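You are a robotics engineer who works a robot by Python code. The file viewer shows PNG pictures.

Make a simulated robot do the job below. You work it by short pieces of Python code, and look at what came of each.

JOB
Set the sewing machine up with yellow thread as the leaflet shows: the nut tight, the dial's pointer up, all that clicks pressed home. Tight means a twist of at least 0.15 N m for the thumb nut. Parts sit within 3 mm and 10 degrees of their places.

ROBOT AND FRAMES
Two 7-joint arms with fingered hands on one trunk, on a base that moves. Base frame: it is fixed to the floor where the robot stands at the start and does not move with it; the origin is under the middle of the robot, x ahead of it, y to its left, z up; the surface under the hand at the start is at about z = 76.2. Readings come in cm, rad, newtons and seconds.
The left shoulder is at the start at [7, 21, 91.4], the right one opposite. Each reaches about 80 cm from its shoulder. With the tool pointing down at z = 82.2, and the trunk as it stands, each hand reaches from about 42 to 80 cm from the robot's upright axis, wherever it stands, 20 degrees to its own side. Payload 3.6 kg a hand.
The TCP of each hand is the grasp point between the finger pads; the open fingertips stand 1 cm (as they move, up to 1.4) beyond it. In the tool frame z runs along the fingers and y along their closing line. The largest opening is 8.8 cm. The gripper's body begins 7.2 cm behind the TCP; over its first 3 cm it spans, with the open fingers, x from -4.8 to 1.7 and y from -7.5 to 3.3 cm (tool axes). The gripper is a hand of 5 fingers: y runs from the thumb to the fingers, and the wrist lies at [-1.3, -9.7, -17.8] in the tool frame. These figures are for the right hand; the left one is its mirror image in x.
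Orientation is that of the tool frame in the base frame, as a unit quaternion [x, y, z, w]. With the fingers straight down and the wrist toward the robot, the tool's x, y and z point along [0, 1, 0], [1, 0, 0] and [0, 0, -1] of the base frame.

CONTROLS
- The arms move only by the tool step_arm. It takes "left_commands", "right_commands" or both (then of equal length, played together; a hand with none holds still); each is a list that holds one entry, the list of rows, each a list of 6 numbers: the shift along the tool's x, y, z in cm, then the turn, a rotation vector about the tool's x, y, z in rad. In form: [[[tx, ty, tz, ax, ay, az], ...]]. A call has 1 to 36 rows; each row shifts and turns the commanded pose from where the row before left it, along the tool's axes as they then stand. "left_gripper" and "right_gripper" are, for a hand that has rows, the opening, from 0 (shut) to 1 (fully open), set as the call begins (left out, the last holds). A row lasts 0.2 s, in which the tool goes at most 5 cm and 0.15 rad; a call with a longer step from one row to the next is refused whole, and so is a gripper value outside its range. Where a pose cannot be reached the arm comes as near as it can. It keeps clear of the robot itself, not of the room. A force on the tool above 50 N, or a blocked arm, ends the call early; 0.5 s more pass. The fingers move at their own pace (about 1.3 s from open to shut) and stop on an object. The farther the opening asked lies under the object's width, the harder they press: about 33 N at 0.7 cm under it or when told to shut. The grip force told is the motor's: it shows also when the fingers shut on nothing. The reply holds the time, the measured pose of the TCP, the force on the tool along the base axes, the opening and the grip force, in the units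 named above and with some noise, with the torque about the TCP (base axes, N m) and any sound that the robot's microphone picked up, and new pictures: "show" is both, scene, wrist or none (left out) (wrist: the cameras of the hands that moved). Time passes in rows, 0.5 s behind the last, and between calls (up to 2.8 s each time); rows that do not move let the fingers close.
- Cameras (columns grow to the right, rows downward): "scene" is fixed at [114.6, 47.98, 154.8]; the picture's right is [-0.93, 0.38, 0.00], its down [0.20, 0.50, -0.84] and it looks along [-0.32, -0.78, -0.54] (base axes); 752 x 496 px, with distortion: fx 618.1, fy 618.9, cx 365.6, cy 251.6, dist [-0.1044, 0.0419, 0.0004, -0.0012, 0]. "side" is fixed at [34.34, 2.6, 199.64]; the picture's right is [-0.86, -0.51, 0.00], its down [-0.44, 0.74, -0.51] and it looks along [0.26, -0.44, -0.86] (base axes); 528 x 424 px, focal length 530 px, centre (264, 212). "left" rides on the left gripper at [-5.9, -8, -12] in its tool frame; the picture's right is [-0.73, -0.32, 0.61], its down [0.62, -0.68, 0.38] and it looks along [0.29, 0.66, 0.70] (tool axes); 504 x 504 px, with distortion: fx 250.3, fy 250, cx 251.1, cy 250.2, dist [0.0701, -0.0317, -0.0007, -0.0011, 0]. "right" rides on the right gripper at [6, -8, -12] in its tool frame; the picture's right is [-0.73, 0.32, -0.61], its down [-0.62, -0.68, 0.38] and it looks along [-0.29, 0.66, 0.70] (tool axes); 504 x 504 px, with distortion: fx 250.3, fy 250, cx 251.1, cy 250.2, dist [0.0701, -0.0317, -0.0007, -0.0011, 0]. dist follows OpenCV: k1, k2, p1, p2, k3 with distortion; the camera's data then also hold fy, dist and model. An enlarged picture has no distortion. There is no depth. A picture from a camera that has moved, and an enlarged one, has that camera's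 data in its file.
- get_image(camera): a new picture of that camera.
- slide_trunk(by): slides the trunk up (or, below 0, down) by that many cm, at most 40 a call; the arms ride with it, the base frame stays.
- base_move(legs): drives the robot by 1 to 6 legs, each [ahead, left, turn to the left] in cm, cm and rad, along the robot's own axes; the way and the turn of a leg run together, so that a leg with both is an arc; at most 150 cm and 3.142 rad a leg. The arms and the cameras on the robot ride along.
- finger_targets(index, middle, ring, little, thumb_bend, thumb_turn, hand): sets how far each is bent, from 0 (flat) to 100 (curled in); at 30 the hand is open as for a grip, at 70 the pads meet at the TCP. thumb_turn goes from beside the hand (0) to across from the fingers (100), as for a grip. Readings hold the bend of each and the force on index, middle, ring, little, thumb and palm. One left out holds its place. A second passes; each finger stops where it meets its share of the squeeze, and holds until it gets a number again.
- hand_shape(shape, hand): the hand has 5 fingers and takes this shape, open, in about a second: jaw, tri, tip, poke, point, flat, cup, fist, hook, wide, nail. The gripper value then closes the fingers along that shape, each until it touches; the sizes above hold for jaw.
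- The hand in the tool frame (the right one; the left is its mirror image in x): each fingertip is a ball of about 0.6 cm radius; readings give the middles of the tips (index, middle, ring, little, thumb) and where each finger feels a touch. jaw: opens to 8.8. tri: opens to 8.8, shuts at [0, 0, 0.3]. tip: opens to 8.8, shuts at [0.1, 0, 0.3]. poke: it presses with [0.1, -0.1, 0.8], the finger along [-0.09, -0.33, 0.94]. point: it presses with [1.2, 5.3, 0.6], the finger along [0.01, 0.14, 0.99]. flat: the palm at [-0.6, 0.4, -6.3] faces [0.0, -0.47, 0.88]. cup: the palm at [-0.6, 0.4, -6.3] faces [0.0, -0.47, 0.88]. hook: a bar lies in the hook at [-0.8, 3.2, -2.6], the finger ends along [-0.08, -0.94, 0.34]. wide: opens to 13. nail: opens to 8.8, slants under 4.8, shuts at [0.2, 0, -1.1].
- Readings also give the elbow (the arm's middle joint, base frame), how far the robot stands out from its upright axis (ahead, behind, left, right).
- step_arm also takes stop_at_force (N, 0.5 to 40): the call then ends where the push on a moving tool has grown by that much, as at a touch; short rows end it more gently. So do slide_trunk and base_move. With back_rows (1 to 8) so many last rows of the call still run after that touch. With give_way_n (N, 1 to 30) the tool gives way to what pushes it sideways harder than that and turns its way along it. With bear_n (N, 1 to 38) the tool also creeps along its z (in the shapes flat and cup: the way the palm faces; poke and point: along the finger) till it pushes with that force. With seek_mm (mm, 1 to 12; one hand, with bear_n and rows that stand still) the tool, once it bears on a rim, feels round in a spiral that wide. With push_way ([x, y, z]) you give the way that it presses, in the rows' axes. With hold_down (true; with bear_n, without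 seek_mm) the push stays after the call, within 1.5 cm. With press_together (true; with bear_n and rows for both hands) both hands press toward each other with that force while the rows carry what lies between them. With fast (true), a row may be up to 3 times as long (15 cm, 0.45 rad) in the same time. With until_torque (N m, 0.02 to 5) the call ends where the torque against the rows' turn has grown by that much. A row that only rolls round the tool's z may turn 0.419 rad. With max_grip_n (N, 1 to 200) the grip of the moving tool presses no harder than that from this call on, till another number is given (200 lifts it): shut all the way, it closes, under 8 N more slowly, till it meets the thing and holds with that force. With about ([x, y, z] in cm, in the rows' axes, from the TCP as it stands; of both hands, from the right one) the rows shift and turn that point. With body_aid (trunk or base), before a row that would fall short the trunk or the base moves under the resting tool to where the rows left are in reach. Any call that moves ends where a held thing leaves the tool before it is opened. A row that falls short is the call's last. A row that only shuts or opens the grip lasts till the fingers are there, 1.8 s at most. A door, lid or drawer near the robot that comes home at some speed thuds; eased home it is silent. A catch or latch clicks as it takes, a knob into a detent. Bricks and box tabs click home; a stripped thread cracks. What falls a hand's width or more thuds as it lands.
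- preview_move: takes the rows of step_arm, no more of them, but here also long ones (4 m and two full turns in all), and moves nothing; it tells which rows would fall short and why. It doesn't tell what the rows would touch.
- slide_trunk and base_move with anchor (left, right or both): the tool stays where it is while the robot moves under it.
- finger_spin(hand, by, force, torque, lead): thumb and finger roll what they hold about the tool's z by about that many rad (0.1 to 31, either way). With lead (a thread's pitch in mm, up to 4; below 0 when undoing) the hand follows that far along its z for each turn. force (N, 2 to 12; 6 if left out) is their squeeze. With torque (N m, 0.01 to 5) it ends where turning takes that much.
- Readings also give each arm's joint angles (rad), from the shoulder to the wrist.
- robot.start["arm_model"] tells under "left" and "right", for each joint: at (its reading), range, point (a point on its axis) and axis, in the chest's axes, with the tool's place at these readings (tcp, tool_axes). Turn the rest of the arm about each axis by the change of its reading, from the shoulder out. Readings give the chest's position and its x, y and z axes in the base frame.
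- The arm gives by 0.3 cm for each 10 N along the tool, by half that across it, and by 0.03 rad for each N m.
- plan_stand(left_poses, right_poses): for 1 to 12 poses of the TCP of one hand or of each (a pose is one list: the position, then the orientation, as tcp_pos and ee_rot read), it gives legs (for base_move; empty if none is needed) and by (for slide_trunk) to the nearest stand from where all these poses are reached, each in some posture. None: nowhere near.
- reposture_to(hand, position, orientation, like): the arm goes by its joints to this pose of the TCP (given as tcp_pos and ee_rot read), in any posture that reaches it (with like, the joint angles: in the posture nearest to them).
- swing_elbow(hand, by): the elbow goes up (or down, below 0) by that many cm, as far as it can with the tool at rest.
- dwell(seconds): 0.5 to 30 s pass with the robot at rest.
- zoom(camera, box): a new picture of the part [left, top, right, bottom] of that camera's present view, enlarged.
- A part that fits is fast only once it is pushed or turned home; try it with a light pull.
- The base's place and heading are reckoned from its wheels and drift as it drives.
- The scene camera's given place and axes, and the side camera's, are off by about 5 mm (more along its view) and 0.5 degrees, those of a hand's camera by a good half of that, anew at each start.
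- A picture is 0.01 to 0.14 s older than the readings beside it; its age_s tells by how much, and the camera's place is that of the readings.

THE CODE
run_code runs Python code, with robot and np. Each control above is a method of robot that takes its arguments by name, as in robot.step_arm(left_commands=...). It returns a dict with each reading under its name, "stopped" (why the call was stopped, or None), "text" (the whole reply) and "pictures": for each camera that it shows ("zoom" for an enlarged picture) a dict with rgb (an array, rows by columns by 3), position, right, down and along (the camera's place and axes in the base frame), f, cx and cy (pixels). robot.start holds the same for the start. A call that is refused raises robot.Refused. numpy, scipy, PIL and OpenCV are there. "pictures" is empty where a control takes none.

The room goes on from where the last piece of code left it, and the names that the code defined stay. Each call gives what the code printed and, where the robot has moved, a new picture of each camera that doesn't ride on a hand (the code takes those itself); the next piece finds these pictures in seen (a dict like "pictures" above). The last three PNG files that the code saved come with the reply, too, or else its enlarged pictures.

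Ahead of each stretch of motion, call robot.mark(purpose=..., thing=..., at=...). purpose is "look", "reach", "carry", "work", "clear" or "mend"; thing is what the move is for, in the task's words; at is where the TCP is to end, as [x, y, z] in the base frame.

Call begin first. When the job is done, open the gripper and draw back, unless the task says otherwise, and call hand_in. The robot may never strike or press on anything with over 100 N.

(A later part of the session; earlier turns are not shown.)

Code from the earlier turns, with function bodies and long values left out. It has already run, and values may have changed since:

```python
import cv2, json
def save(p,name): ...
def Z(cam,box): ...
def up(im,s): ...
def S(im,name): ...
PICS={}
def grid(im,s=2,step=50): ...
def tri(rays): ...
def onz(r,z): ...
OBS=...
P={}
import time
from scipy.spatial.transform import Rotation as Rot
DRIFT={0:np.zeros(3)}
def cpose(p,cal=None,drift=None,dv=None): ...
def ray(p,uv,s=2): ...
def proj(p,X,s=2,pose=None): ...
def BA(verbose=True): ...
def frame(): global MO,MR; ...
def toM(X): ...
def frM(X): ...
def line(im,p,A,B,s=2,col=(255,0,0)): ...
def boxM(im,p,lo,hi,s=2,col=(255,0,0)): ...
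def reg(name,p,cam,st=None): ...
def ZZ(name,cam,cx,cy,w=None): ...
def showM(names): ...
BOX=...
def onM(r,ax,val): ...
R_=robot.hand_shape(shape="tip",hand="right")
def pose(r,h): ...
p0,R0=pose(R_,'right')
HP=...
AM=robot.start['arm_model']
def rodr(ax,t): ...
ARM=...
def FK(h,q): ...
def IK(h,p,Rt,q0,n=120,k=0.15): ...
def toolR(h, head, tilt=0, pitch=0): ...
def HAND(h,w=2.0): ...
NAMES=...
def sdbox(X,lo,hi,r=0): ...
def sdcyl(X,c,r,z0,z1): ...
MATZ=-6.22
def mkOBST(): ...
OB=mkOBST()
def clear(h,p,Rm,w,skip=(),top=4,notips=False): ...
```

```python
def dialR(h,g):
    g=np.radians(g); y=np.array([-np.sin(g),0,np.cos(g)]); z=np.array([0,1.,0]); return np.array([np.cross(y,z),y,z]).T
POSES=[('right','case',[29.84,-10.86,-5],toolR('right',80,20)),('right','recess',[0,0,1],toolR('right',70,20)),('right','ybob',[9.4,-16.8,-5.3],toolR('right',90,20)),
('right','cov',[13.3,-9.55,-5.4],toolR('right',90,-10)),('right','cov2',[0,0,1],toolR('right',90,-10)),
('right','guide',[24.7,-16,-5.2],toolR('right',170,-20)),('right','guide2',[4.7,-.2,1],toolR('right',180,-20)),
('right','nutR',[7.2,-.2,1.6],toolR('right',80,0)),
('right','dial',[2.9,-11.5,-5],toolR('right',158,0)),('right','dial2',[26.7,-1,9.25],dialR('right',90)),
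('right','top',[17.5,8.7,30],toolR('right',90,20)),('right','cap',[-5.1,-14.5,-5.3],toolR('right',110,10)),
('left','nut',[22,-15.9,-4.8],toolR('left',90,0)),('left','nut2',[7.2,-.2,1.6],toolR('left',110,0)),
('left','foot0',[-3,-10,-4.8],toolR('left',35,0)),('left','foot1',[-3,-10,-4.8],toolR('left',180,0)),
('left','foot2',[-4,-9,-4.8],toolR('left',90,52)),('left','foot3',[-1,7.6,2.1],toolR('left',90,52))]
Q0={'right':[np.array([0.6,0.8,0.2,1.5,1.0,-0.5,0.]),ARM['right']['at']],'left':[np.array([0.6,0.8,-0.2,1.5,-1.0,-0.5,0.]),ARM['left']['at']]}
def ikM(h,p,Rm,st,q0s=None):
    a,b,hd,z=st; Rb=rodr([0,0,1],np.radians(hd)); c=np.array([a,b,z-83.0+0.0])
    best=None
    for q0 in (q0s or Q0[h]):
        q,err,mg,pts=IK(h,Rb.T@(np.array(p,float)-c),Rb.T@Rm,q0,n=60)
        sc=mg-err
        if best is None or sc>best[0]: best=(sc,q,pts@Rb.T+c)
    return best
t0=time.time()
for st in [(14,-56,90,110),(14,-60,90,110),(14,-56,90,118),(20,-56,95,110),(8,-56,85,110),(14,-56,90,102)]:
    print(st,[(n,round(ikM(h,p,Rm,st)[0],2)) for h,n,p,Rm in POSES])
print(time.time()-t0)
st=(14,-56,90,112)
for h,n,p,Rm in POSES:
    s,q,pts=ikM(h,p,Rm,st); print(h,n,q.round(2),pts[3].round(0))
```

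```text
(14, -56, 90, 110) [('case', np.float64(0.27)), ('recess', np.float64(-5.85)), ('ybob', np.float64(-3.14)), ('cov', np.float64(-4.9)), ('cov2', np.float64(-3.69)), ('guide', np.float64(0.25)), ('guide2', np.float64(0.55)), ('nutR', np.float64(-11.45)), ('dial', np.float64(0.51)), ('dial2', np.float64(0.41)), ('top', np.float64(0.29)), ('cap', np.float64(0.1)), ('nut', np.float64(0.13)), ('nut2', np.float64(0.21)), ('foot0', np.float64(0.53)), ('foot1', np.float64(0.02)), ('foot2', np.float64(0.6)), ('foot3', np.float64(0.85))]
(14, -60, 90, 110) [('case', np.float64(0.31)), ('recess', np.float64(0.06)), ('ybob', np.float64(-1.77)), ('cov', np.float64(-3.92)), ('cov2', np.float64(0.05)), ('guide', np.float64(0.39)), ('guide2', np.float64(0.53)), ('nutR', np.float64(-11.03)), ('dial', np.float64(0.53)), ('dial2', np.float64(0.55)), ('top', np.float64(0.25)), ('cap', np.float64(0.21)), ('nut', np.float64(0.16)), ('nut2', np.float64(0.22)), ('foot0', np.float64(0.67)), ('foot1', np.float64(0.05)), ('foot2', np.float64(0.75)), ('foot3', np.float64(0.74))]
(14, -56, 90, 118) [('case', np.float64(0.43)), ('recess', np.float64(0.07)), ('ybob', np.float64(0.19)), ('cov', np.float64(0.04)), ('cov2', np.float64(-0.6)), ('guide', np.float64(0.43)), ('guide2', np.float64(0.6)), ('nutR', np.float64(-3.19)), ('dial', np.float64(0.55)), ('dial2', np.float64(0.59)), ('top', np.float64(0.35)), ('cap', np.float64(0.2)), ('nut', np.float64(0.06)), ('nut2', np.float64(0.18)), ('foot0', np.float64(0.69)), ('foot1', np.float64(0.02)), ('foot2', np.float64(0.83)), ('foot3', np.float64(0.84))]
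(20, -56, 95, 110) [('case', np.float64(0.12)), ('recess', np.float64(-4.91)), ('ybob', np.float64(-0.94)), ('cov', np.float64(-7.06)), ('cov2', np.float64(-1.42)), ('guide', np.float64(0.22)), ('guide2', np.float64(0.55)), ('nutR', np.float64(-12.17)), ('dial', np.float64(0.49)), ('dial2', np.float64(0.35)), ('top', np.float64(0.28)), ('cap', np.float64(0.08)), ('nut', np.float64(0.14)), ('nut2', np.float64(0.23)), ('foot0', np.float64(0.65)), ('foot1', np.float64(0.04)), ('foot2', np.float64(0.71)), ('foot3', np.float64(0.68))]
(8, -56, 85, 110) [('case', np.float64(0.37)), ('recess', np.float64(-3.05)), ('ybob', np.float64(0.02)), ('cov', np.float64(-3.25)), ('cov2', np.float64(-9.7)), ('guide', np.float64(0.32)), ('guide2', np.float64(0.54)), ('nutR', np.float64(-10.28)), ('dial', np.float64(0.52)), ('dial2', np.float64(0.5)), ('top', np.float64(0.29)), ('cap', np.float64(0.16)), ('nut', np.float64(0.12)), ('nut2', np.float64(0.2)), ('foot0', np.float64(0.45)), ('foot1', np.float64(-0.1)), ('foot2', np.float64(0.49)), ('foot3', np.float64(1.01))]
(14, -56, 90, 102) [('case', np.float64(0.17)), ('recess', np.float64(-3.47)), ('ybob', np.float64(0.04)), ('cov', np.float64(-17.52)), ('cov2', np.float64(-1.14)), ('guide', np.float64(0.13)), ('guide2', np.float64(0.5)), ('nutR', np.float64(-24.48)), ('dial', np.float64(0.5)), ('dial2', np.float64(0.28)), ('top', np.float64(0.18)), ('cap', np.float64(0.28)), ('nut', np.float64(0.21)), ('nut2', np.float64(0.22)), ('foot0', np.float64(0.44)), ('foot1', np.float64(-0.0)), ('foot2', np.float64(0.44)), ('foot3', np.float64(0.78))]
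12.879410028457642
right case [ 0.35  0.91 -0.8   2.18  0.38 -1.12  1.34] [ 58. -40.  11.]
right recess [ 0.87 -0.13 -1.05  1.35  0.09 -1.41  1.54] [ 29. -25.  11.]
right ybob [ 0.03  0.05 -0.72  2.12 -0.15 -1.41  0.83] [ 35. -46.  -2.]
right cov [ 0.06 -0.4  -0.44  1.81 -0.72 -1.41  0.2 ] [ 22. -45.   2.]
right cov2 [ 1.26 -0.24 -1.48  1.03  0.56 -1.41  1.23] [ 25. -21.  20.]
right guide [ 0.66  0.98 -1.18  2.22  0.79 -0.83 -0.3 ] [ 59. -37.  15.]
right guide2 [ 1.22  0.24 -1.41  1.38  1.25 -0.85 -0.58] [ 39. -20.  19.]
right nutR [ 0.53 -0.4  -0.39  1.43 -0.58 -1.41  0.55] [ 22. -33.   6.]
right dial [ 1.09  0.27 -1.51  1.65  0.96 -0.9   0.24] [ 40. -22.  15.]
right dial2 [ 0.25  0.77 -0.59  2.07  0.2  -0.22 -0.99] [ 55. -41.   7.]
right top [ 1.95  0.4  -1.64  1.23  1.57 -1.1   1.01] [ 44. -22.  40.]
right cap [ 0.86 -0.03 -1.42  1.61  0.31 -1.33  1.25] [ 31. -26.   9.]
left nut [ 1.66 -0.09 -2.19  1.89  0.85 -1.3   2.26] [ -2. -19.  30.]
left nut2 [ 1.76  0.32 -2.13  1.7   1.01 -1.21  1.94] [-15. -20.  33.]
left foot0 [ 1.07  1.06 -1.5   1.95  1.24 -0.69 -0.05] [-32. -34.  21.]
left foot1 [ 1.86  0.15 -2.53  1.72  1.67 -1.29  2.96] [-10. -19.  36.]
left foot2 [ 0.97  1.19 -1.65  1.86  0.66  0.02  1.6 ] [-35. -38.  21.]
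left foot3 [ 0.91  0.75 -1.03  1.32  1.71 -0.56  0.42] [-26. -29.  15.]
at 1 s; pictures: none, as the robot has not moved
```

```python
Q0={'right':[np.array([0.6,0.8,-0.8,1.5,.5,-0.8,0.8]),np.array([1.2,0.8,-1.5,1.5,1.3,-1,1.])],'left':[np.array([0.6,0.8,-0.8,1.5,.5,-0.8,0.8]),np.array([1.2,0.8,-1.5,1.5,1.3,-1,1.])]}
for st in [(14,-56,90,124),(14,-56,90,130),(10,-56,90,124),(10,-60,90,124),(6,-56,90,128),(14,-54,100,126),(10,-54,90,134)]:
    print(st,' '.join(f"{n}:{ikM(h,p,Rm,st)[0]:.2f}" for h,n,p,Rm in POSES))
st=(11,-56,90,126)
for h,n,p,Rm in POSES:
    s,q,pts=ikM(h,p,Rm,st); print(h,n,q.round(2),pts[3].round(0))
```

```text
(14, -56, 90, 124) case:0.61 recess:0.26 ybob:0.36 cov:0.12 cov2:0.05 guide:0.61 guide2:0.55 nutR:0.18 dial:0.59 dial2:0.78 top:0.41 cap:0.33 nut:0.15 nut2:0.16 foot0:0.86 foot1:0.04 foot2:0.95 foot3:0.77
(14, -56, 90, 130) case:0.75 recess:0.19 ybob:0.56 cov:0.23 cov2:-19.91 guide:0.83 guide2:0.45 nutR:0.24 dial:0.50 dial2:0.87 top:0.44 cap:0.25 nut:0.25 nut2:0.18 foot0:0.98 foot1:0.05 foot2:0.99 foot3:0.49
(10, -56, 90, 124) case:0.67 recess:0.23 ybob:0.40 cov:0.13 cov2:0.16 guide:0.61 guide2:0.67 nutR:0.19 dial:0.71 dial2:0.79 top:0.41 cap:0.38 nut:0.12 nut2:0.16 foot0:0.85 foot1:0.03 foot2:1.01 foot3:0.84
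(10, -60, 90, 124) case:0.74 recess:0.36 ybob:0.43 cov:0.13 cov2:0.10 guide:0.74 guide2:0.55 nutR:0.24 dial:0.64 dial2:0.94 top:0.41 cap:0.43 nut:0.11 nut2:0.19 foot0:0.83 foot1:0.04 foot2:0.99 foot3:0.56
(6, -56, 90, 128) case:0.84 recess:0.33 ybob:0.57 cov:0.21 cov2:0.20 guide:0.77 guide2:0.72 nutR:0.21 dial:0.77 dial2:0.81 top:0.44 cap:0.49 nut:0.14 nut2:0.14 foot0:0.89 foot1:0.02 foot2:1.13 foot3:0.66
(14, -54, 100, 126) case:0.58 recess:0.17 ybob:0.41 cov:0.17 cov2:0.12 guide:0.53 guide2:0.81 nutR:0.14 dial:0.73 dial2:0.68 top:0.37 cap:0.34 nut:0.19 nut2:0.17 foot0:0.83 foot1:0.04 foot2:0.89 foot3:0.60
(10, -54, 90, 134) case:0.92 recess:0.31 ybob:0.69 cov:0.34 cov2:0.06 guide:0.94 guide2:0.55 nutR:0.27 dial:0.58 dial2:0.71 top:0.47 cap:0.35 nut:0.27 nut2:0.19 foot0:1.04 foot1:0.02 foot2:1.03 foot3:0.37
right case [ 0.35  0.89 -1.09  1.78  0.12 -0.69  1.54] [ 54. -41.  23.]
right recess [ 0.83 -0.03 -1.34  1.12  0.12 -1.13  1.78] [ 28. -26.  23.]
right ybob [ 0.11  0.34 -0.94  1.78 -0.12 -0.96  1.2 ] [ 40. -44.  14.]
right cov [ 0.17  0.   -0.7   1.51 -0.44 -1.25  0.72] [ 30. -42.  13.]
right cov2 [ 1.02 -0.24 -1.58  0.8   0.39 -1.21  1.27] [ 22. -24.  28.]
right guide [ 0.7   0.92 -1.56  1.83  0.59 -0.38 -0.23] [ 55. -36.  27.]
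right guide2 [ 0.97  0.21 -1.41  1.13  1.25 -0.65 -0.88] [ 36. -24.  26.]
right nutR [ 1.12  0.09 -1.72  1.23  0.51 -1.23  1.64] [ 32. -22.  29.]
right dial [ 0.81  0.25 -1.49  1.35  0.89 -0.66 -0.04] [ 37. -27.  22.]
right dial2 [ 0.51  0.88 -1.24  1.66 -1.87 -0.47  1.2 ] [ 54. -38.  25.]
right top [ 1.62  0.55 -1.55  1.44  1.25 -0.99  1.11] [ 46. -22.  45.]
right cap [ 0.6   0.01 -1.41  1.32  0.09 -0.98  1.19] [ 29. -31.  18.]
left nut [ 0.12 -0.19 -0.89  1.42 -0.54 -1.25  0.96] [ -2. -44.  14.]
left nut2 [ 1.22  0.24 -1.85  1.37  0.6  -1.26  1.84] [-15. -21.  32.]
left foot0 [ 0.74  0.8  -1.41  1.6   1.06 -0.52 -0.15] [-30. -33.  26.]
left foot1 [ 1.37  0.1  -2.38  1.3   1.4  -1.35  2.95] [-11. -20.  35.]
left foot2 [ 0.66  0.86 -1.54  1.41  0.79  0.21  1.3 ] [-31. -36.  25.]
left foot3 [ 0.66  0.38 -0.67  0.88  1.7  -0.61 -0.11] [-20. -30.  21.]
at 1 s; pictures: none, as the robot has not moved
```

```python
POSES=[('right','case',[29.84,-10.86,-5],toolR('right',80,25)),('right','recess',[0,0,1],toolR('right',75,25)),('right','ybob',[9.4,-16.8,-5.3],toolR('right',85,25)),
('left','cov',[13.3,-9.55,-5.4],toolR('left',90,15)),('left','cov2',[0,0,1],toolR('left',90,15)),
('right','guide',[24.7,-16,-5.2],toolR('right',170,-20)),('right','guide2',[4.7,-.2,1],toolR('right',180,-20)),
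('right','dial',[2.9,-11.5,-5],toolR('right',158,0)),('right','dial2',[26.7,-1,9.25],dialR('right',90)),
('right','top',[17.5,8.7,30],toolR('right',90,20)),('right','top2',[17.5,8.7,22],toolR('right',90,20)),('right','cap',[-5.1,-14.5,-5.3],toolR('right',120,20)),('right','spool',[4.15,-17.9,-2.5],toolR('right',110,20)),
('left','nut',[22,-15.9,-4.8],toolR('left',80,0)),('left','nut2',[7.2,-.2,1.6],toolR('left',100,0)),('left','nut3',[7.2,-.2,1.6],toolR('left',75,0)),
('left','foot0',[-3,-10,-4.8],toolR('left',-55,0)),('left','foot1',[-3,-10,-4.8],toolR('left',90,0)),
('left','foot2',[-4,-9,-4.8],toolR('left',90,52)),('left','foot3',[-2,7.6,2.1],toolR('left',90,52))]
for st in [(18,-55,90,124),(18,-55,95,122),(20,-54,100,122),(16,-56,90,122),(18,-54,85,122),(22,-53,100,124)]:
    print(st,' '.join(f"{n}:{ikM(h,p,Rm,st)[0]:.2f}" for h,n,p,Rm in POSES))
st=(17,-55,92,123)
for h,n,p,Rm in POSES:
    s,q,pts=ikM(h,p,Rm,st); print(h,n,q.round(2),pts[3].round(0))
```

```text
(18, -55, 90, 124) case:0.62 recess:0.24 ybob:0.40 cov:0.44 cov2:0.66 guide:0.60 guide2:0.44 dial:0.47 dial2:0.75 top:0.40 top2:0.44 cap:0.29 spool:0.39 nut:0.16 nut2:0.22 nut3:0.47 foot0:0.08 foot1:0.44 foot2:0.84 foot3:0.68
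(18, -55, 95, 122) case:0.53 recess:0.27 ybob:0.33 cov:0.40 cov2:0.62 guide:0.48 guide2:0.60 dial:0.60 dial2:0.62 top:0.38 top2:0.41 cap:0.41 spool:0.32 nut:0.11 nut2:0.23 nut3:0.46 foot0:0.04 foot1:0.40 foot2:0.87 foot3:0.66
(20, -54, 100, 122) case:0.46 recess:0.20 ybob:0.32 cov:0.44 cov2:0.64 guide:0.42 guide2:0.69 dial:0.63 dial2:0.55 top:0.35 top2:0.38 cap:0.45 spool:0.26 nut:0.11 nut2:0.25 nut3:0.48 foot0:0.00 foot1:0.44 foot2:0.80 foot3:0.59
(16, -56, 90, 122) case:0.61 recess:0.32 ybob:0.35 cov:0.38 cov2:0.61 guide:0.55 guide2:0.51 dial:0.55 dial2:0.71 top:0.40 top2:0.44 cap:0.37 spool:0.37 nut:0.11 nut2:0.21 nut3:0.44 foot0:0.07 foot1:0.37 foot2:0.92 foot3:0.72
(18, -54, 85, 122) case:0.56 recess:0.16 ybob:0.34 cov:0.36 cov2:0.64 guide:0.56 guide2:0.35 dial:0.40 dial2:0.71 top:0.40 top2:0.44 cap:0.23 spool:0.35 nut:0.13 nut2:0.17 nut3:0.42 foot0:0.13 foot1:0.40 foot2:0.93 foot3:0.77
(22, -53, 100, 124) case:0.51 recess:0.25 ybob:0.37 cov:0.50 cov2:0.69 guide:0.47 guide2:0.61 dial:0.58 dial2:0.59 top:0.35 top2:0.37 cap:0.36 spool:0.30 nut:0.18 nut2:0.26 nut3:0.51 foot0:0.01 foot1:0.51 foot2:0.73 foot3:0.55
right case [ 0.32  0.86 -1.07  1.92  0.06 -0.79  1.65] [ 59. -39.  20.]
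right recess [ 0.85 -0.07 -1.34  1.15  0.13 -1.1   1.79] [ 32. -24.  21.]
right ybob [ 0.03  0.18 -0.9   1.81 -0.28 -1.05  1.28] [ 41. -44.  10.]
left cov [ 0.58  0.52 -1.3   1.75  0.14 -1.01  1.41] [-18. -33.  17.]
left cov2 [ 0.85  0.78 -1.29  1.64  0.63 -0.79  1.11] [-24. -31.  25.]
right guide [ 0.67  0.86 -1.5   1.97  0.42 -0.59 -0.03] [ 59. -33.  23.]
right guide2 [ 1.03  0.14 -1.45  1.17  1.14 -0.68 -0.65] [ 38. -21.  25.]
right dial [ 0.86  0.16 -1.51  1.37  0.8  -0.74  0.15] [ 39. -24.  20.]
right dial2 [ 0.32  0.78 -0.97  1.83 -1.51 -0.31  0.67] [ 57. -38.  18.]
right top [ 1.74  0.47 -1.63  1.45  1.28 -1.02  1.25] [ 48. -19.  45.]
right top2 [ 1.52  0.48 -1.55  1.47  1.06 -0.99  1.29] [ 48. -19.  39.]
right cap [ 0.68 -0.02 -1.43  1.28  0.33 -0.8   1.08] [ 33. -28.  17.]
right spool [ 0.6   0.29 -1.42  1.79  0.14 -1.05  1.34] [ 43. -30.  15.]
left nut [ 0.07  0.01 -0.86  1.75 -0.34 -1.28  0.68] [ -2. -45.  10.]
left nut2 [ 1.2   0.47 -1.74  1.61  0.53 -1.2   1.59] [-17. -23.  29.]
left nut3 [ 1.02  0.58 -1.47  1.62  0.56 -0.96  0.98] [-20. -26.  26.]
left foot0 [ 1.19  0.52 -1.85  1.04  2.1  -1.34 -2.22] [-18. -24.  29.]
left foot1 [ 0.63  0.87 -1.33  1.89  0.21 -1.02  1.28] [-26. -36.  23.]
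left foot2 [ 0.08  0.73 -0.5   1.47  1.83 -0.53 -0.2 ] [-24. -45.  17.]
left foot3 [ 0.67  0.5  -0.66  0.94  1.76 -0.72 -0.12] [-18. -30.  20.]
at 1 s; pictures: none, as the robot has not moved
```

```python
print('rear wall',toM(onz(ray('lF',(230,900)),0)),toM(onz(ray('lF',(385,395)),0)))
tgt=frM([17,-55,0])[:2]; th=np.arctan2(MR[1,1],MR[0,1])
d=tgt-np.array([-0.11,-0.33]); V=np.array([[np.sin(th),-(1-np.cos(th))],[1-np.cos(th),np.sin(th)]])/th
v=np.linalg.solve(V,d); print(tgt,th,v)
b=toM(onz(ray('lF',(230,900)),0))[1]
assert b<-125
robot.mark(purpose="reach",thing="bobbin case",at=[74.9,-37.3,78.0])
R_=robot.slide_trunk(by=31.5); print(R_['stopped'])
R_=robot.base_move(legs=[[float(v[0]),float(v[1]),float(th)]])
print(R_['text'])
```

```text
rear wall [ -41.52323136 -232.05885363  -83.07960926] [-166.47001596  -83.99893945  -83.07960926]
[77.84967371  8.56647942] -1.3515852248803744 [59.70174582 60.18360942]
None
clock: 10.4
left_tcp_pos: [96.39, -45.4, 130.58]
left_ee_rot: [0.995, 0.104, 0.001, -0.002]
left_wrist_force: [0.2, 0.9, 0.1]
left_moment: [0.0, 0.04, 0.01]
left_width: 8.77
left_finger_force: 0.2
left_shape: jaw
left_bend: [30.0, 30.0, 30.0, 30.0, 30.0, 97.0]
left_finger forces: [0.0, 0.0, 0.1, 0.0, 0.1, 0.0]
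left_fingertips: [[-0.52, 4.83, 0.25], [0.89, 4.94, 0.31], [2.3, 5.03, 0.02], [3.61, 4.83, -1.64], [0.03, -5.0, 0.09]]
left_joint angles: [2.269, 0.419, -1.758, 1.438, 1.641, -1.414, 1.009]
left_elbow: [114.22, -14.27, 141.19]
right_tcp_pos: [45.73, -36.93, 134.79]
right_ee_rot: [0.995, 0.105, 0.001, -0.001]
right_wrist_force: [0.0, -0.4, -0.3]
right_moment: [-0.01, 0.0, 0.01]
right_width: 8.82
right_finger_force: 0.0
right_shape: tip
right_bend: [31.0, 93.0, 95.0, 96.0, 30.0, 97.0]
right_finger forces: [0.0, 0.0, 0.0, 0.1, 0.0, 0.0]
right_fingertips: [[0.02, 4.85, 0.18], [-0.7, -0.3, -4.02], [-2.09, -0.65, -4.75], [-2.98, -0.65, -5.26], [0.03, -4.99, 0.11]]
right_joint angles: [0.468, 2.121, 0.119, 1.796, 2.087, -1.381, 0.258]
right_elbow: [32.45, -3.19, 138.63]
trunk travel left (down, up): [-76.5, 17.5]
robot x, y, heading: [78.15, 8.6, -1.365]
stands out: [62.9, 26.7, 37.9, 54.4]
chest position: [78.16, 8.16, 122.82]
chest axes: [[0.2075, -0.9782, -0.0025], [0.9782, 0.2075, 0.0008], [-0.0003, -0.0026, 1.0]]
cut short: leg 1
at 10 s; pictures: scene, side
```

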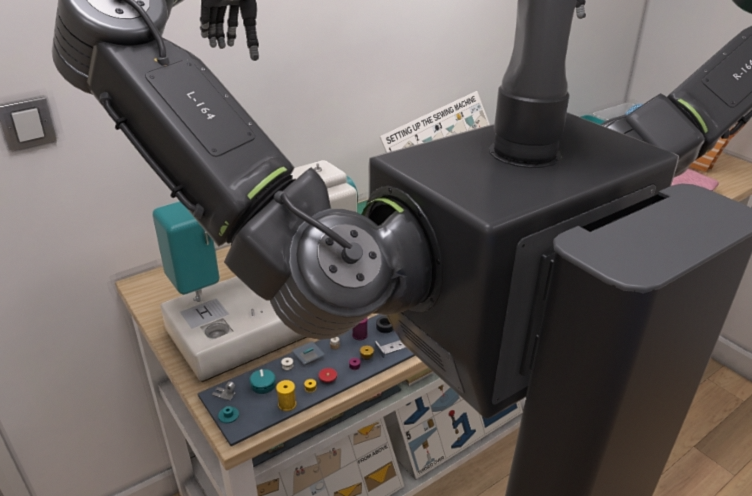

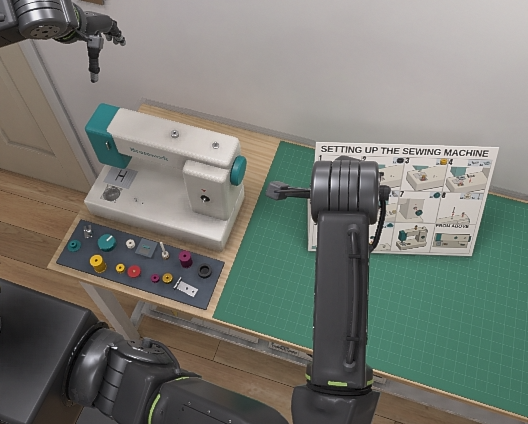

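```python
print(R_['stopped'],[k for k in R_ if k not in robot.start])
ST=1; DRIFT[1]=np.zeros(3)
ZZ('lF1','left',252,252,504); ZZ('rF1','right',252,252,504)
def overlay(n,keys=None,s=2,lab=True):
    im=up(PICS[n]['rgb'],s).copy()
    for k in (keys or P):
        o,Rm=cpose(PICS[n])
        if (P[k]-o)@Rm[:,2]<1: continue
        u=proj(n,P[k],s)
        if 0<=u[0]<im.shape[1] and 0<=u[1]<im.shape[0]:
            c=tuple(int(round(t)) for t in u); cv2.drawMarker(im,c,(0,255,0),cv2.MARKER_CROSS,8,1)
            if lab: cv2.putText(im,k,(c[0]+5,c[1]-5),0,0.38,(0,160,255),1)
    return im
S(overlay('lF1',lab=False),'a.png');S(overlay('rF1',lab=False),'b.png')
```

```text
None ['cut short']
at 10 s; pictures: a.png, b.png
```

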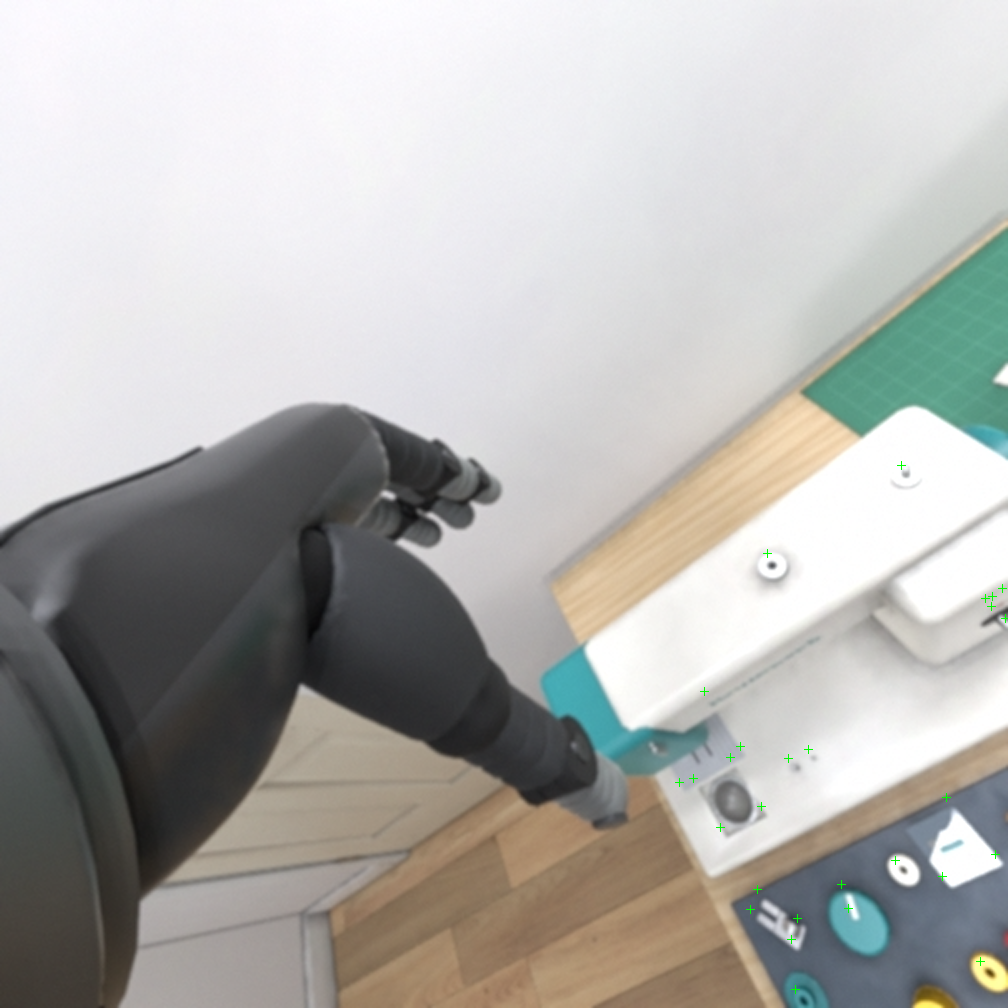

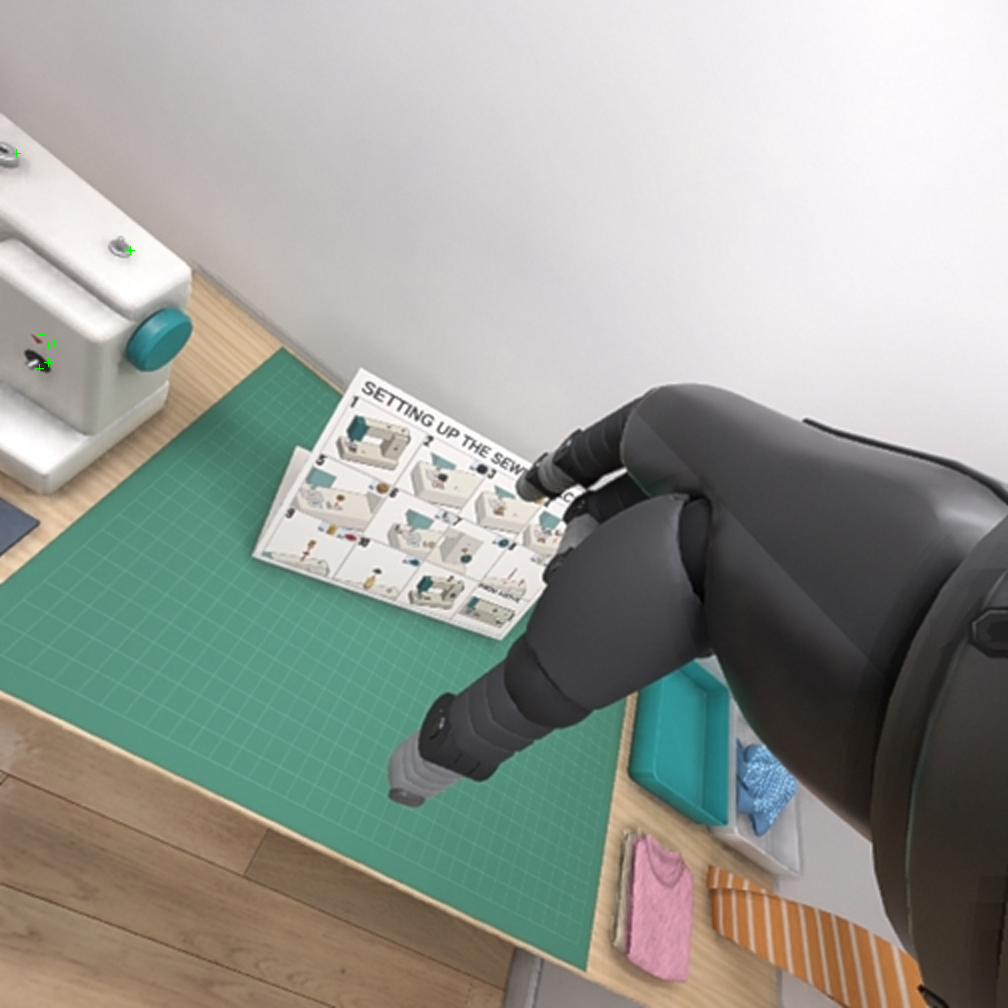

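```python
S(overlay(ZZ('l2','left',420,425,168) and 'l2'),'a.png')
S(overlay(ZZ('l3','left',425,280,150) and 'l3'),'b.png')
S(overlay(ZZ('r4','right',65,135,130) and 'r4'),'c.png')
```

```text
at 10 s; pictures: a.png, b.png, c.png
```

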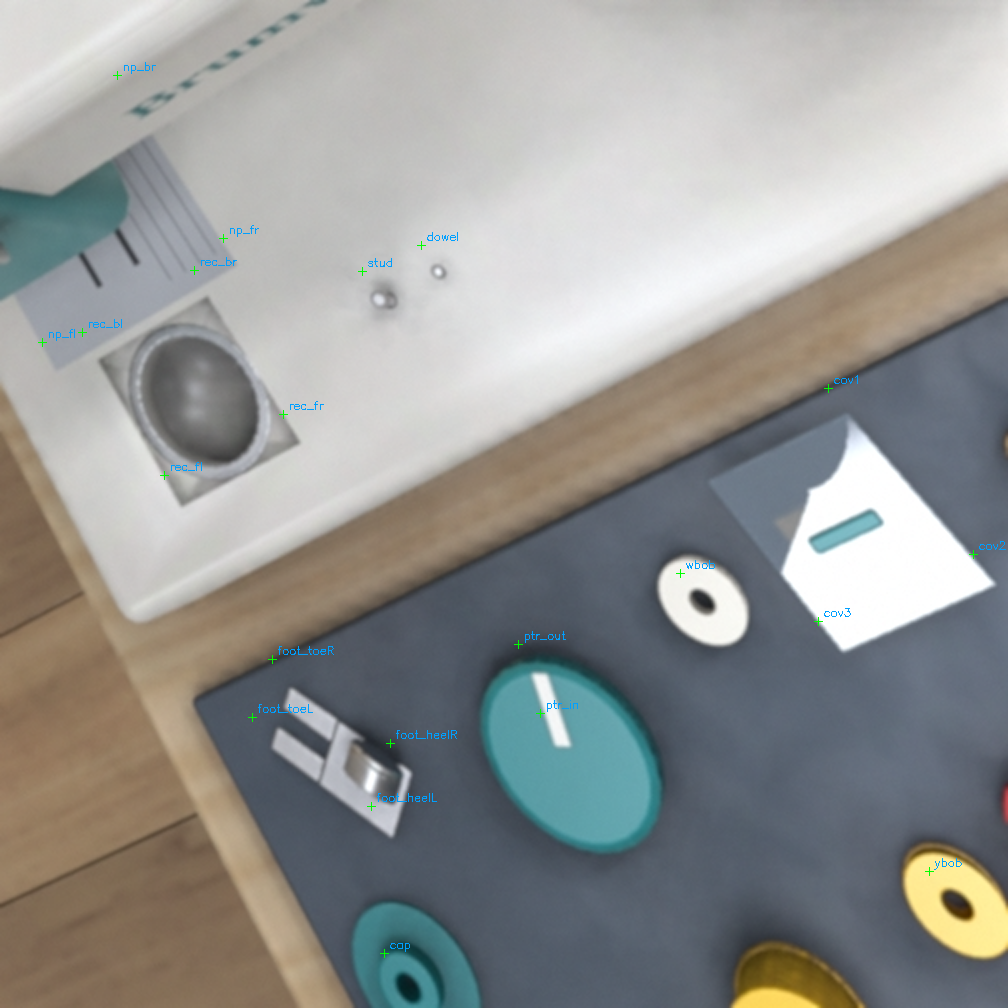

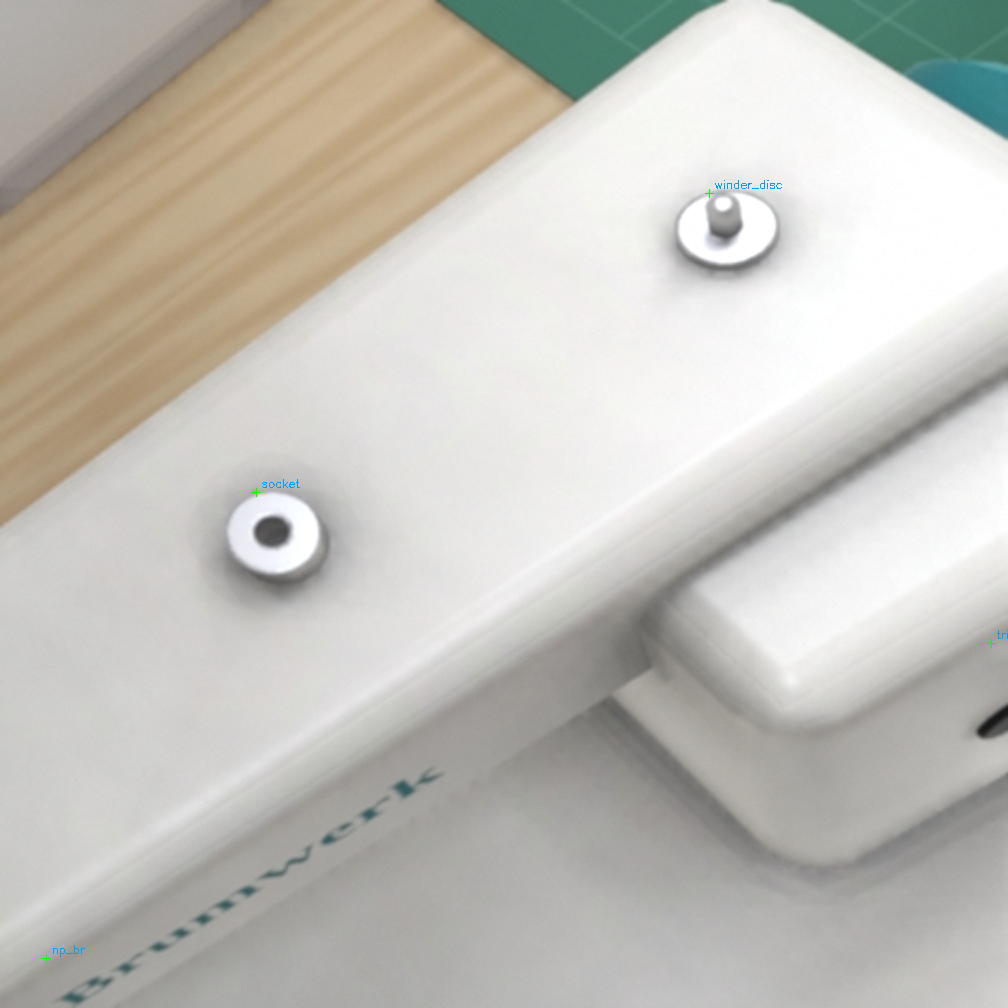

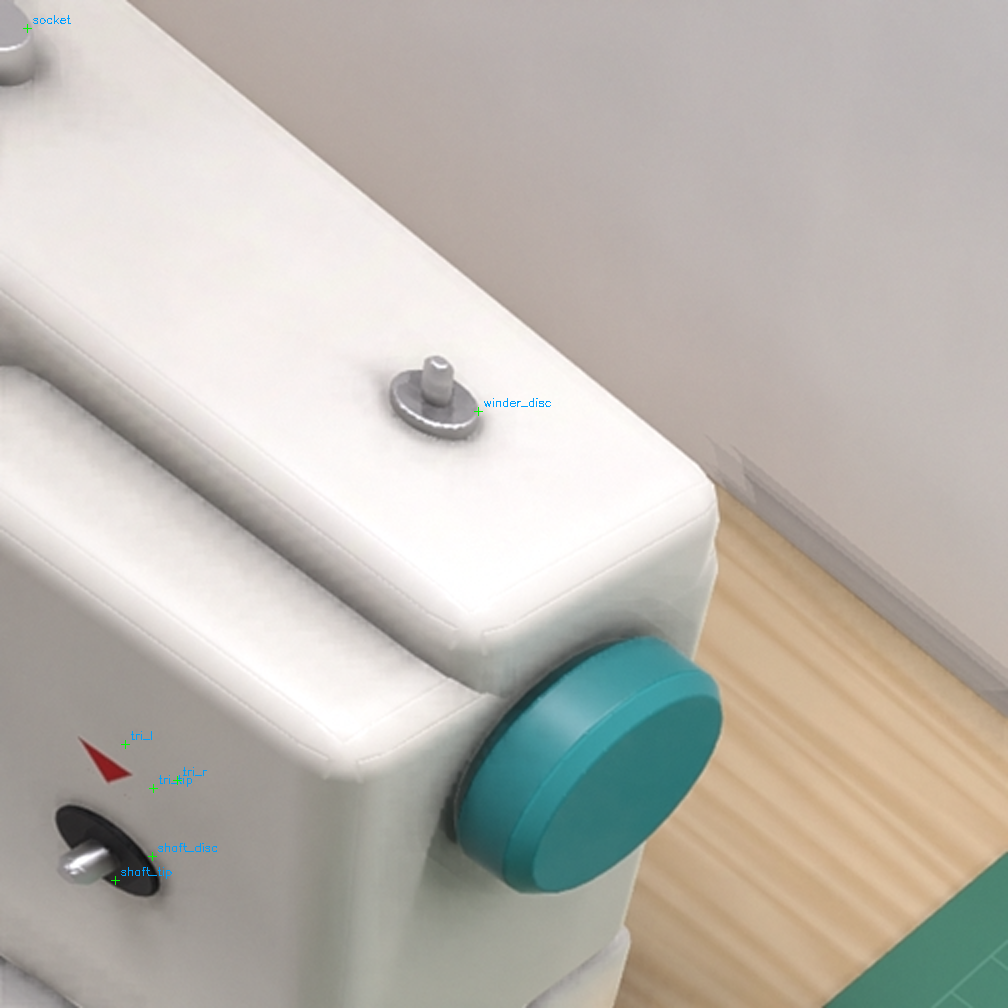

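```python
def addobs(n,d):
    for k,uv in d.items():
        OBS.setdefault(k,[]); OBS[k]=[o for o in OBS[k] if o[0]!=n]+[(n,uv)]
addobs('l2',{'np_fl':(58,370),'np_fr':(238,264),'rec_bl':(99,359),'rec_br':(208,296),'rec_fr':(300,442),'rec_fl':(183,505),'stud':(379,298),'dowel':(437,271),'wbob':(702,601),'cov1':(849,414),'cov2':(996,584),'cov3':(843,652),'ptr_out':(539,673),'ptr_in':(564,746),'ybob':(957,903),'cap':(407,987),'foot_toeR':(291,687),'foot_toeL':(271,747),'foot_heelL':(393,837),'foot_heelR':(412,772)})
addobs('l3',{'socket':(272,531),'winder_disc':(727,226)})
addobs('r4',{'winder_disc':(436,400),'tri_l':(78,736),'tri_r':(132,774),'tri_tip':(108,783),'shaft_disc':(107,851),'shaft_tip':(66,872)})
t0=time.time(); BA(); print(DRIFT,time.time()-t0)
ps=[robot.zoom(camera='right',box=[0,0,100,100])['pictures']['zoom'] for i in range(6)]
for p in ps: print(p['position'],p['along'],p['right'])
```

```text
scene [0.24 0.43 0.05] [ 0.17  0.03 -0.11]
side [ 0.16 -0.01 -0.38] [ 0.26 -0.09 -0.3 ]
left [-0.22 -0.39  0.09] [ 0.1  -0.38  0.47]
right [-0.08  0.23 -0.01] [0.28 0.01 0.27]
cap [108.42 -26.17  78.05] [0.2, 0.8, 0.5, 1.1, 0.7]
yspool [ 98.64 -24.9   80.98] [0.5, 0.4, 0.6, 0.3]
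ybob [ 93.76 -27.14  77.92] [0.4, 0.2, 0.9, 0.8, 0.7]
wbob [ 95.92 -33.97  77.92] [0.2, 0.9, 1.0, 0.9, 0.3]
ptr_in [101.19 -31.26  78.61] [0.7, 0.9, 1.7, 2.2, 1.6]
ptr_out [100.94 -32.93  78.62] [0.6, 0.7, 0.7, 1.3, 0.8]
foot_toeL [110.18 -31.83  76.94] [0.7, 0.7, 0.8]
foot_toeR [108.85 -33.25  76.92] [0.1, 0.4, 0.4]
foot_heelL [107.48 -29.34  76.97] [0.4, 1.0, 0.3]
foot_heelR [106.18 -30.79  76.9 ] [0.3, 0.4, 1.0]
felt [ 90.19 -28.13  77.85] [0.2, 1.0, 0.7, 1.3]
pspool [ 80.5  -37.15  80.97] [0.1, 0.2, 0.3]
pbob [ 84.61 -29.4   77.93] [0.5, 0.3, 1.0, 0.6]
nut [ 81.68 -30.8   78.57] [0.9, 0.2, 0.4, 0.9]
case [ 75.04 -37.41  78.18] [0.6, 1.7, 1.4]
pintop [ 86.06 -35.87  84.75] [0.6, 0.2, 1.5]
g_h1 [ 76.38 -31.34  77.04] [0.4, 0.4, 1.0]
g_h2 [ 74.56 -31.44  77.05] [0.5, 0.2, 1.1]
g_c1 [ 73.84 -32.54  77.03] [0.5, 0.9, 0.8]
g_c2 [ 73.7  -30.46  76.97] [0.8, 2.3, 2.1]
g_f1 [ 79.02 -32.86  78.1 ] [0.2, 0.2]
g_f2 [ 78.83 -29.52  78.13] [0.3, 0.5]
cov1 [ 89.87 -37.67  77.87] [0.5, 0.9, 0.6]
cov2 [ 88.9  -33.42  77.82] [0.5, 1.2, 1.8]
cov3 [ 93.21 -32.43  77.76] [0.9, 3.0, 1.0]
rec_bl [109.34 -43.23  82.98] [1.5, 0.5, 2.3, 2.4]
rec_br [104.87 -44.2   83.01] [0.3, 0.4, 1.7, 0.3]
rec_fr [103.87 -39.74  83.  ] [0.7, 1.5, 4.0, 0.7]
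rec_fl [108.29 -38.78  82.95] [2.6, 1.9, 4.2, 1.8]
np_fl [110.85 -43.22  83.01] [0.9, 1.1, 0.5, 1.8]
np_fr [103.54 -44.88  83.01] [0.6, 0.7, 1.8, 0.5]
np_br [104.87 -50.72  83.02] [0.6, 0.0, 1.7]
stud [ 99.52 -42.89  84.49] [0.6, 1.1, 0.2, 0.7]
dowel [ 97.75 -43.29  83.24] [0.2, 0.5, 0.6, 0.9]
socket [ 91.39 -53.78 104.5 ] [0.2, 0.9, 0.1, 0.8]
winder_disc [ 81.59 -56.02 103.88] [0.8, 0.3, 0.7, 0.8, 0.5]
shaft_tip [ 80.45 -47.39  92.22] [1.3, 1.9, 2.5]
tri_tip [ 80.68 -48.48  94.93] [0.3, 0.8, 1.0, 1.0]
tri_l [ 81.27 -48.33  95.92] [1.0, 0.4, 0.2, 1.0]
tri_r [ 80.12 -48.6   95.91] [0.5, 1.3, 0.6, 0.9]
shaft_disc [ 80.68 -48.4   92.25] [0.8, 0.1, 2.0, 0.3]
{0: array([0., 0., 0.]), 1: array([-0.05685184, -0.79923091, -0.00371419])} 17.630268573760986
[ 49.93 -27.83 146.75] [-0.1447 -0.7    -0.6993] [-0.6425 -0.4711  0.6044]
[ 49.93 -27.83 146.75] [-0.1447 -0.7    -0.6993] [-0.6425 -0.4711  0.6044]
[ 49.93 -27.83 146.75] [-0.1447 -0.7    -0.6993] [-0.6425 -0.4711  0.6044]
[ 49.93 -27.83 146.75] [-0.1447 -0.7    -0.6993] [-0.6425 -0.4711  0.6044]
[ 49.93 -27.83 146.75] [-0.1447 -0.7    -0.6993] [-0.6425 -0.4711  0.6044]
[ 49.93 -27.83 146.75] [-0.1447 -0.7    -0.6993] [-0.6425 -0.4711  0.6044]
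at 10 s; pictures: 056_zoom.png, 057_zoom.png, 058_zoom.png
```

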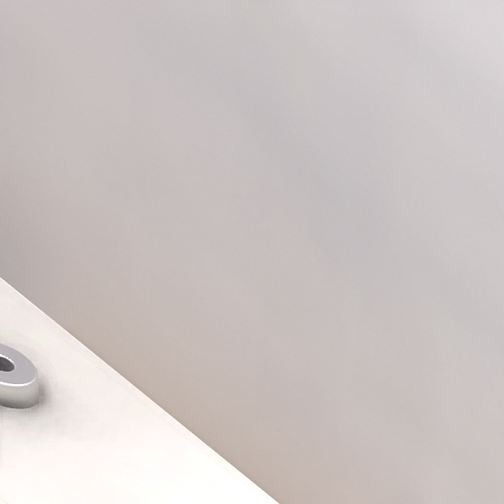

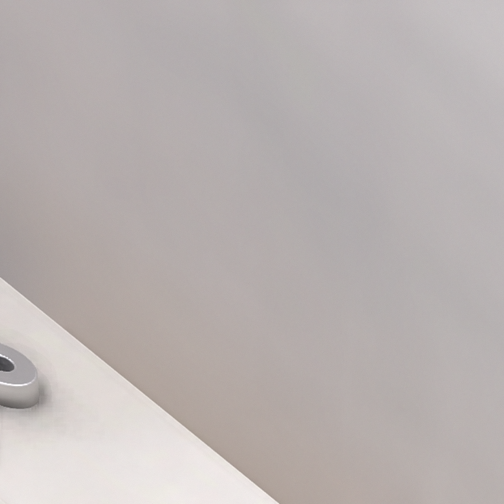

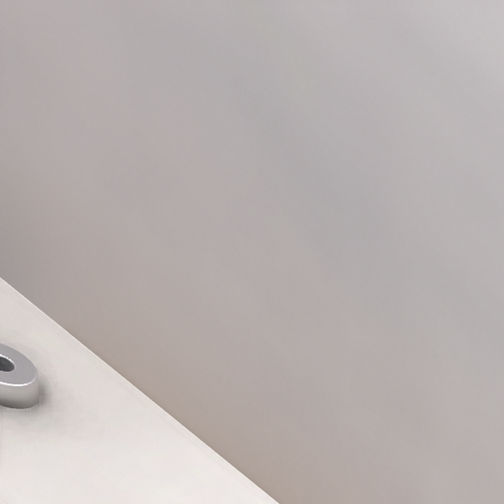

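```python
from scipy.spatial.transform import Slerp
from scipy.sparse import lil_matrix
frame(); OB=mkOBST()
C0=np.array([90,-30,0.])
def M2B(p,Rm=None):
    d=DRIFT[ST]; Rz=rodr([0,0,1],d[2]); q=Rz.T@(frM(p)-C0-[d[0],d[1],0])+C0
    return q if Rm is None else (q,Rz.T@MR@Rm)
def B2M(p,Rm=None):
    d=DRIFT[ST]; Rz=rodr([0,0,1],d[2]); q=toM(Rz@(np.array(p)-C0)+C0+[d[0],d[1],0])
    return q if Rm is None else (q,MR.T@Rz@Rm)
def cur(h,r=None): return B2M(*pose(R_ if r is None else r,h))
def stand():
    c,Rc=B2M(np.array(R_['chest position']),np.array(R_['chest axes']).T); return c,Rc
def camM(h,p,Rm):
    s=1 if h=='right' else -1
    o=np.array([6*s,-8,-12.]); rt=np.array([-0.73,0.32*s,-0.61*s]); dn=np.array([-0.62*s,-0.68,0.38]); al=np.array([-0.29*s,0.66,0.70])
    return p+Rm@o,Rm@np.array([rt,dn,al]).T
def pixM(h,p,Rm,X):
    o,Rc=camM(h,p,Rm); Y=(np.array(X)-o)@Rc; return 251+250*Y[:2]/Y[2],Y[2]
def dense(h,way,start=None,rnd=1.5):
    p0,R0=cur(h) if start is None else start
    ps=[p0]+[np.array(w[0],float) for w in way]; Rs=[R0]
    for w in way: Rs.append(Rs[-1] if w[1] is None else w[1])
    Q=Rot.from_matrix(np.array(Rs)); n=len(ps)
    L=np.array([max(np.linalg.norm(ps[i+1]-ps[i]),30*(Q[i].inv()*Q[i+1]).magnitude(),1e-3) for i in range(n-1)])
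    s=np.r_[0,np.cumsum(L)]; sl=Slerp(s,Q); ps=np.array(ps)
    t=np.linspace(0,s[-1],max(30,int(s[-1]/0.1)))
    wdt=np.minimum(rnd,np.minimum(t,s[-1]-t)); offs=np.linspace(-1,1,9)
    T=np.clip(t[:,None]+wdt[:,None]*offs,0,s[-1])
    Pp=np.stack([np.interp(T,s,ps[:,k]).mean(1) for k in range(3)],1)
    q=sl(T.ravel()).as_quat().reshape(len(t),9,4); q*=np.sign((q*q[:,4:5]).sum(-1,keepdims=True)); q=q.mean(1)
    return t,Pp,Rot.from_quat(q)
def timed(D,v=3.6,n=None,acc=1.3):
    t,Pp,Q=D; L=t[-1]
    if n is None:
        n=1
        while sum(min(v,acc*(i+.6),acc*(n-i-.4)) for i in range(n))<L: n+=1
    w=np.array([min(v,acc*(i+.6),acc*(n-i-.4)) for i in range(n)]); s=np.r_[0,np.cumsum(w)]/w.sum()*L
    s=np.clip(s,0,L)
    return np.stack([np.interp(s,t,Pp[:,k]) for k in range(3)],1),Slerp(t,Q)(s)
def torows(Pp,Q):
    return [[float(x) for x in np.r_[Q[i].inv().apply(Pp[i+1]-Pp[i]),(Q[i].inv()*Q[i+1]).as_rotvec()]] for i in range(len(Pp)-1)]
def pathclear(h,Pp,Q,w,skip=(),notips=False):
    best={}
    for i in range(len(Pp)):
        for d,k,nm in clear(h,Pp[i],Q[i].as_matrix(),w,skip,top=3,notips=notips):
            if k not in best or d<best[k][0]: best[k]=(d,k,nm,i)
    return sorted(best.values())[:3]
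def info(h,r=None):
    r=R_ if r is None else r; p,Rm=cur(h,r); F=B2M(np.zeros(3),np.eye(3))[1]@np.array(r[h+'_wrist_force'])
    print(h,'M',p.round(2),'F',F.round(1),'w',r[h+'_width'],'grip',r[h+'_finger_force'],'ff',r[h+'_finger forces'],'q',np.round(r[h+'_joint angles'],2))
    print('   tips',r[h+'_fingertips'][0],r[h+'_fingertips'][4],'stopped',r['stopped'],{k:r[k] for k in r if k not in robot.start})
def go(v=3.6,dry=False,skip=(),rnd=1.5,acc=1.3,pad=0,opt={},**kw):
    # kw: right=[(p,R),...], left=[...], rw=/lw= opening in cm
    global R_
    hs=[h for h in('left','right') if h in kw]; D={h:dense(h,kw[h],rnd=rnd) for h in hs}
    n=max(len(timed(D[h],v,acc=acc)[0])-1 for h in hs); args={}
    for h in hs:
        Pp,Q=timed(D[h],v,n,acc); args[h+'_commands']=[torows(Pp,Q)+[[0.]*6]*pad]
        w=kw.get(h[0]+'w')
        if dry: print(h,n,'rows',pathclear(h,D[h][1][::5],D[h][2][::5],R_[h+'_width'] if w is None else w,skip))
    if dry:
        print(robot.preview_move(**args)['text']); return
    for h in hs:
        w=kw.get(h[0]+'w')
        if w is not None: args[h+'_gripper']=float(np.clip(w/8.8,0,1))
    R_=robot.step_arm(**args,**opt)
    for h in hs: info(h)
    return R_
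def mark(purpose,thing,p): robot.mark(purpose=purpose,thing=thing,at=[round(float(x),1) for x in M2B(np.array(p,float))])
print(stand(),cur('left'),cur('right'))
st=(16.9,-54.3,89,122.8)
for p in [(-14,-4,8),(-15,-2,7),(-16,-6,8),(-14,2,6)]:
  for hd in [20,40,60]:
    for t in [0,20,40]:
        Rm=toolR('left',hd,t); p=np.array(p,float); uv,d=pixM('left',p,Rm,[0,0,0]); o=camM('left',p,Rm)[0]
        if uv[0]>300 and uv[0]<460 and uv[1]>40: print(p,hd,t,uv.round(),o.round(),clear('left',p,Rm,5,top=1),round(ikM('left',p,Rm,st)[0],2))
```

```text
(array([ 16.91401647, -53.92407386,  39.83471968]), array([[ 1.62063972e-02, -9.99834408e-01,  8.73091090e-04],
       [ 9.99834408e-01,  1.62063972e-02,  2.46732891e-03],
       [-2.50000000e-03,  8.00000000e-04,  1.00000000e+00]])) (array([11.10624144,  2.35448555, 47.59471968]), array([[-0.99985348,  0.0169392 , -0.00246748],
       [ 0.01694833,  0.99984942, -0.00372754],
       [ 0.00240397, -0.00376881, -0.99999001]])) (array([ 58.59503032, -17.2156813 ,  51.80471968]), array([[-0.99988571,  0.01495401, -0.00222404],
       [ 0.0149579 ,  0.9998866 , -0.00174506],
       [ 0.00219769, -0.00177813, -0.999996  ]]))
[-14.  -4.   8.] 60 0 [344. 176.] [-13. -14.  20.] [(9.21, 'head', 'iprox')] 0.69
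[-14.  -4.   8.] 60 20 [328. 213.] [-17. -12.  21.] [(9.61, 'head', 'imid')] 0.61
[-14.  -4.   8.] 60 40 [306. 242.] [-21.  -9.  21.] [(9.68, 'head', 'idist')] 0.32
[-15.  -2.   7.] 40 0 [312. 173.] [-17. -12.  19.] [(8.8, 'head', 'iprox')] 0.6
[-15.  -2.   7.] 40 20 [301. 203.] [-20.  -8.  20.] [(9.06, 'head', 'iprox')] 0.29
[-15.  -2.   7.] 60 0 [365. 161.] [-14. -12.  19.] [(9.16, 'head', 'iprox')] 0.73
[-15.  -2.   7.] 60 20 [350. 205.] [-18. -10.  20.] [(9.66, 'head', 'imid')] 0.56
[-15.  -2.   7.] 60 40 [326. 239.] [-22.  -7.  20.] [(9.64, 'head', 'idist')] 0.26
[-16.  -6.   8.] 60 0 [335. 159.] [-15. -16.  20.] [(11.19, 'bed', 'idist')] 0.65
[-16.  -6.   8.] 60 20 [322. 197.] [-19. -14.  21.] [(11.16, 'bed', 'idist')] 0.62
[-16.  -6.   8.] 60 40 [301. 227.] [-23. -11.  21.] [(11.15, 'bed', 'idist')] 0.32
[-14.   2.   6.] 40 0 [346. 165.] [-16.  -8.  18.] [(6.67, 'head', 'iprox')] 0.55
[-14.   2.   6.] 40 20 [335. 203.] [-19.  -4.  19.] [(7.14, 'head', 'imid')] 0.23
[-14.   2.   6.] 40 40 [316. 235.] [-22.  -1.  19.] [(7.21, 'head', 'idist')] -8.84
[-14.   2.   6.] 60 0 [406. 165.] [-13.  -8.  18.] [(7.42, 'head', 'iprox')] 0.7
[-14.   2.   6.] 60 20 [386. 215.] [-17.  -6.  19.] [(8.01, 'head', 'idist')] 0.5
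[-14.   2.   6.] 60 40 [357. 255.] [-21.  -3.  19.] [(7.94, 'head', 'idist')] 0.19
at 10 s; pictures: none, as the robot has not moved
```

```python
m=lambda k:toM(P[k])
Rcase=toolR('right',78,22); pc=m('case'); print(pc)
wayR=[(pc+[6,-3,20],toolR('right',82,15)),(pc+[0,0,5],Rcase)]
wayL=[([-12,-5,34],toolR('left',70,12)),([-15,0,5],toolR('left',55,20))]
go(right=wayR,left=wayL,rw=5,rnd=8,dry=True)
```

```text
[ 29.88752841 -10.90404876  -4.80482733]
left 20 rows [(7.14, 'head', 'idist', 83), (7.57, 'bed', 'idist', 114), (11.04, 'table', 'idist', 114)]
right 20 rows [(3.0, 'bed', 'idist', 119), (4.32, 'case', 'tdist', 119), (4.33, 'pspool', 'tdist', 119)]
right hand would fall short: row 11, 12, 13, 20 (row 11: joint 4 at its end (1 is at the shoulder); short by 3.4 cm and 0.017 rad; another posture of the arm reaches the last pose; with body_aid the robot looks for a place from which the rows are in reach)
left fingertips at the last pose, as now bent (base frame): [[119.0, -41.5, 88.0], [120.1, -42.1, 87.5], [121.4, -42.6, 87.3], [123.1, -43.1, 88.3], [123.1, -32.5, 87.9]]
right fingertips at the last pose, as now bent (base frame): [[75.3, -41.2, 83.0], [73.0, -36.0, 86.7], [71.4, -35.7, 86.8], [70.4, -35.6, 86.9], [75.1, -31.3, 83.1]]
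at 10 s; pictures: scene, side
```

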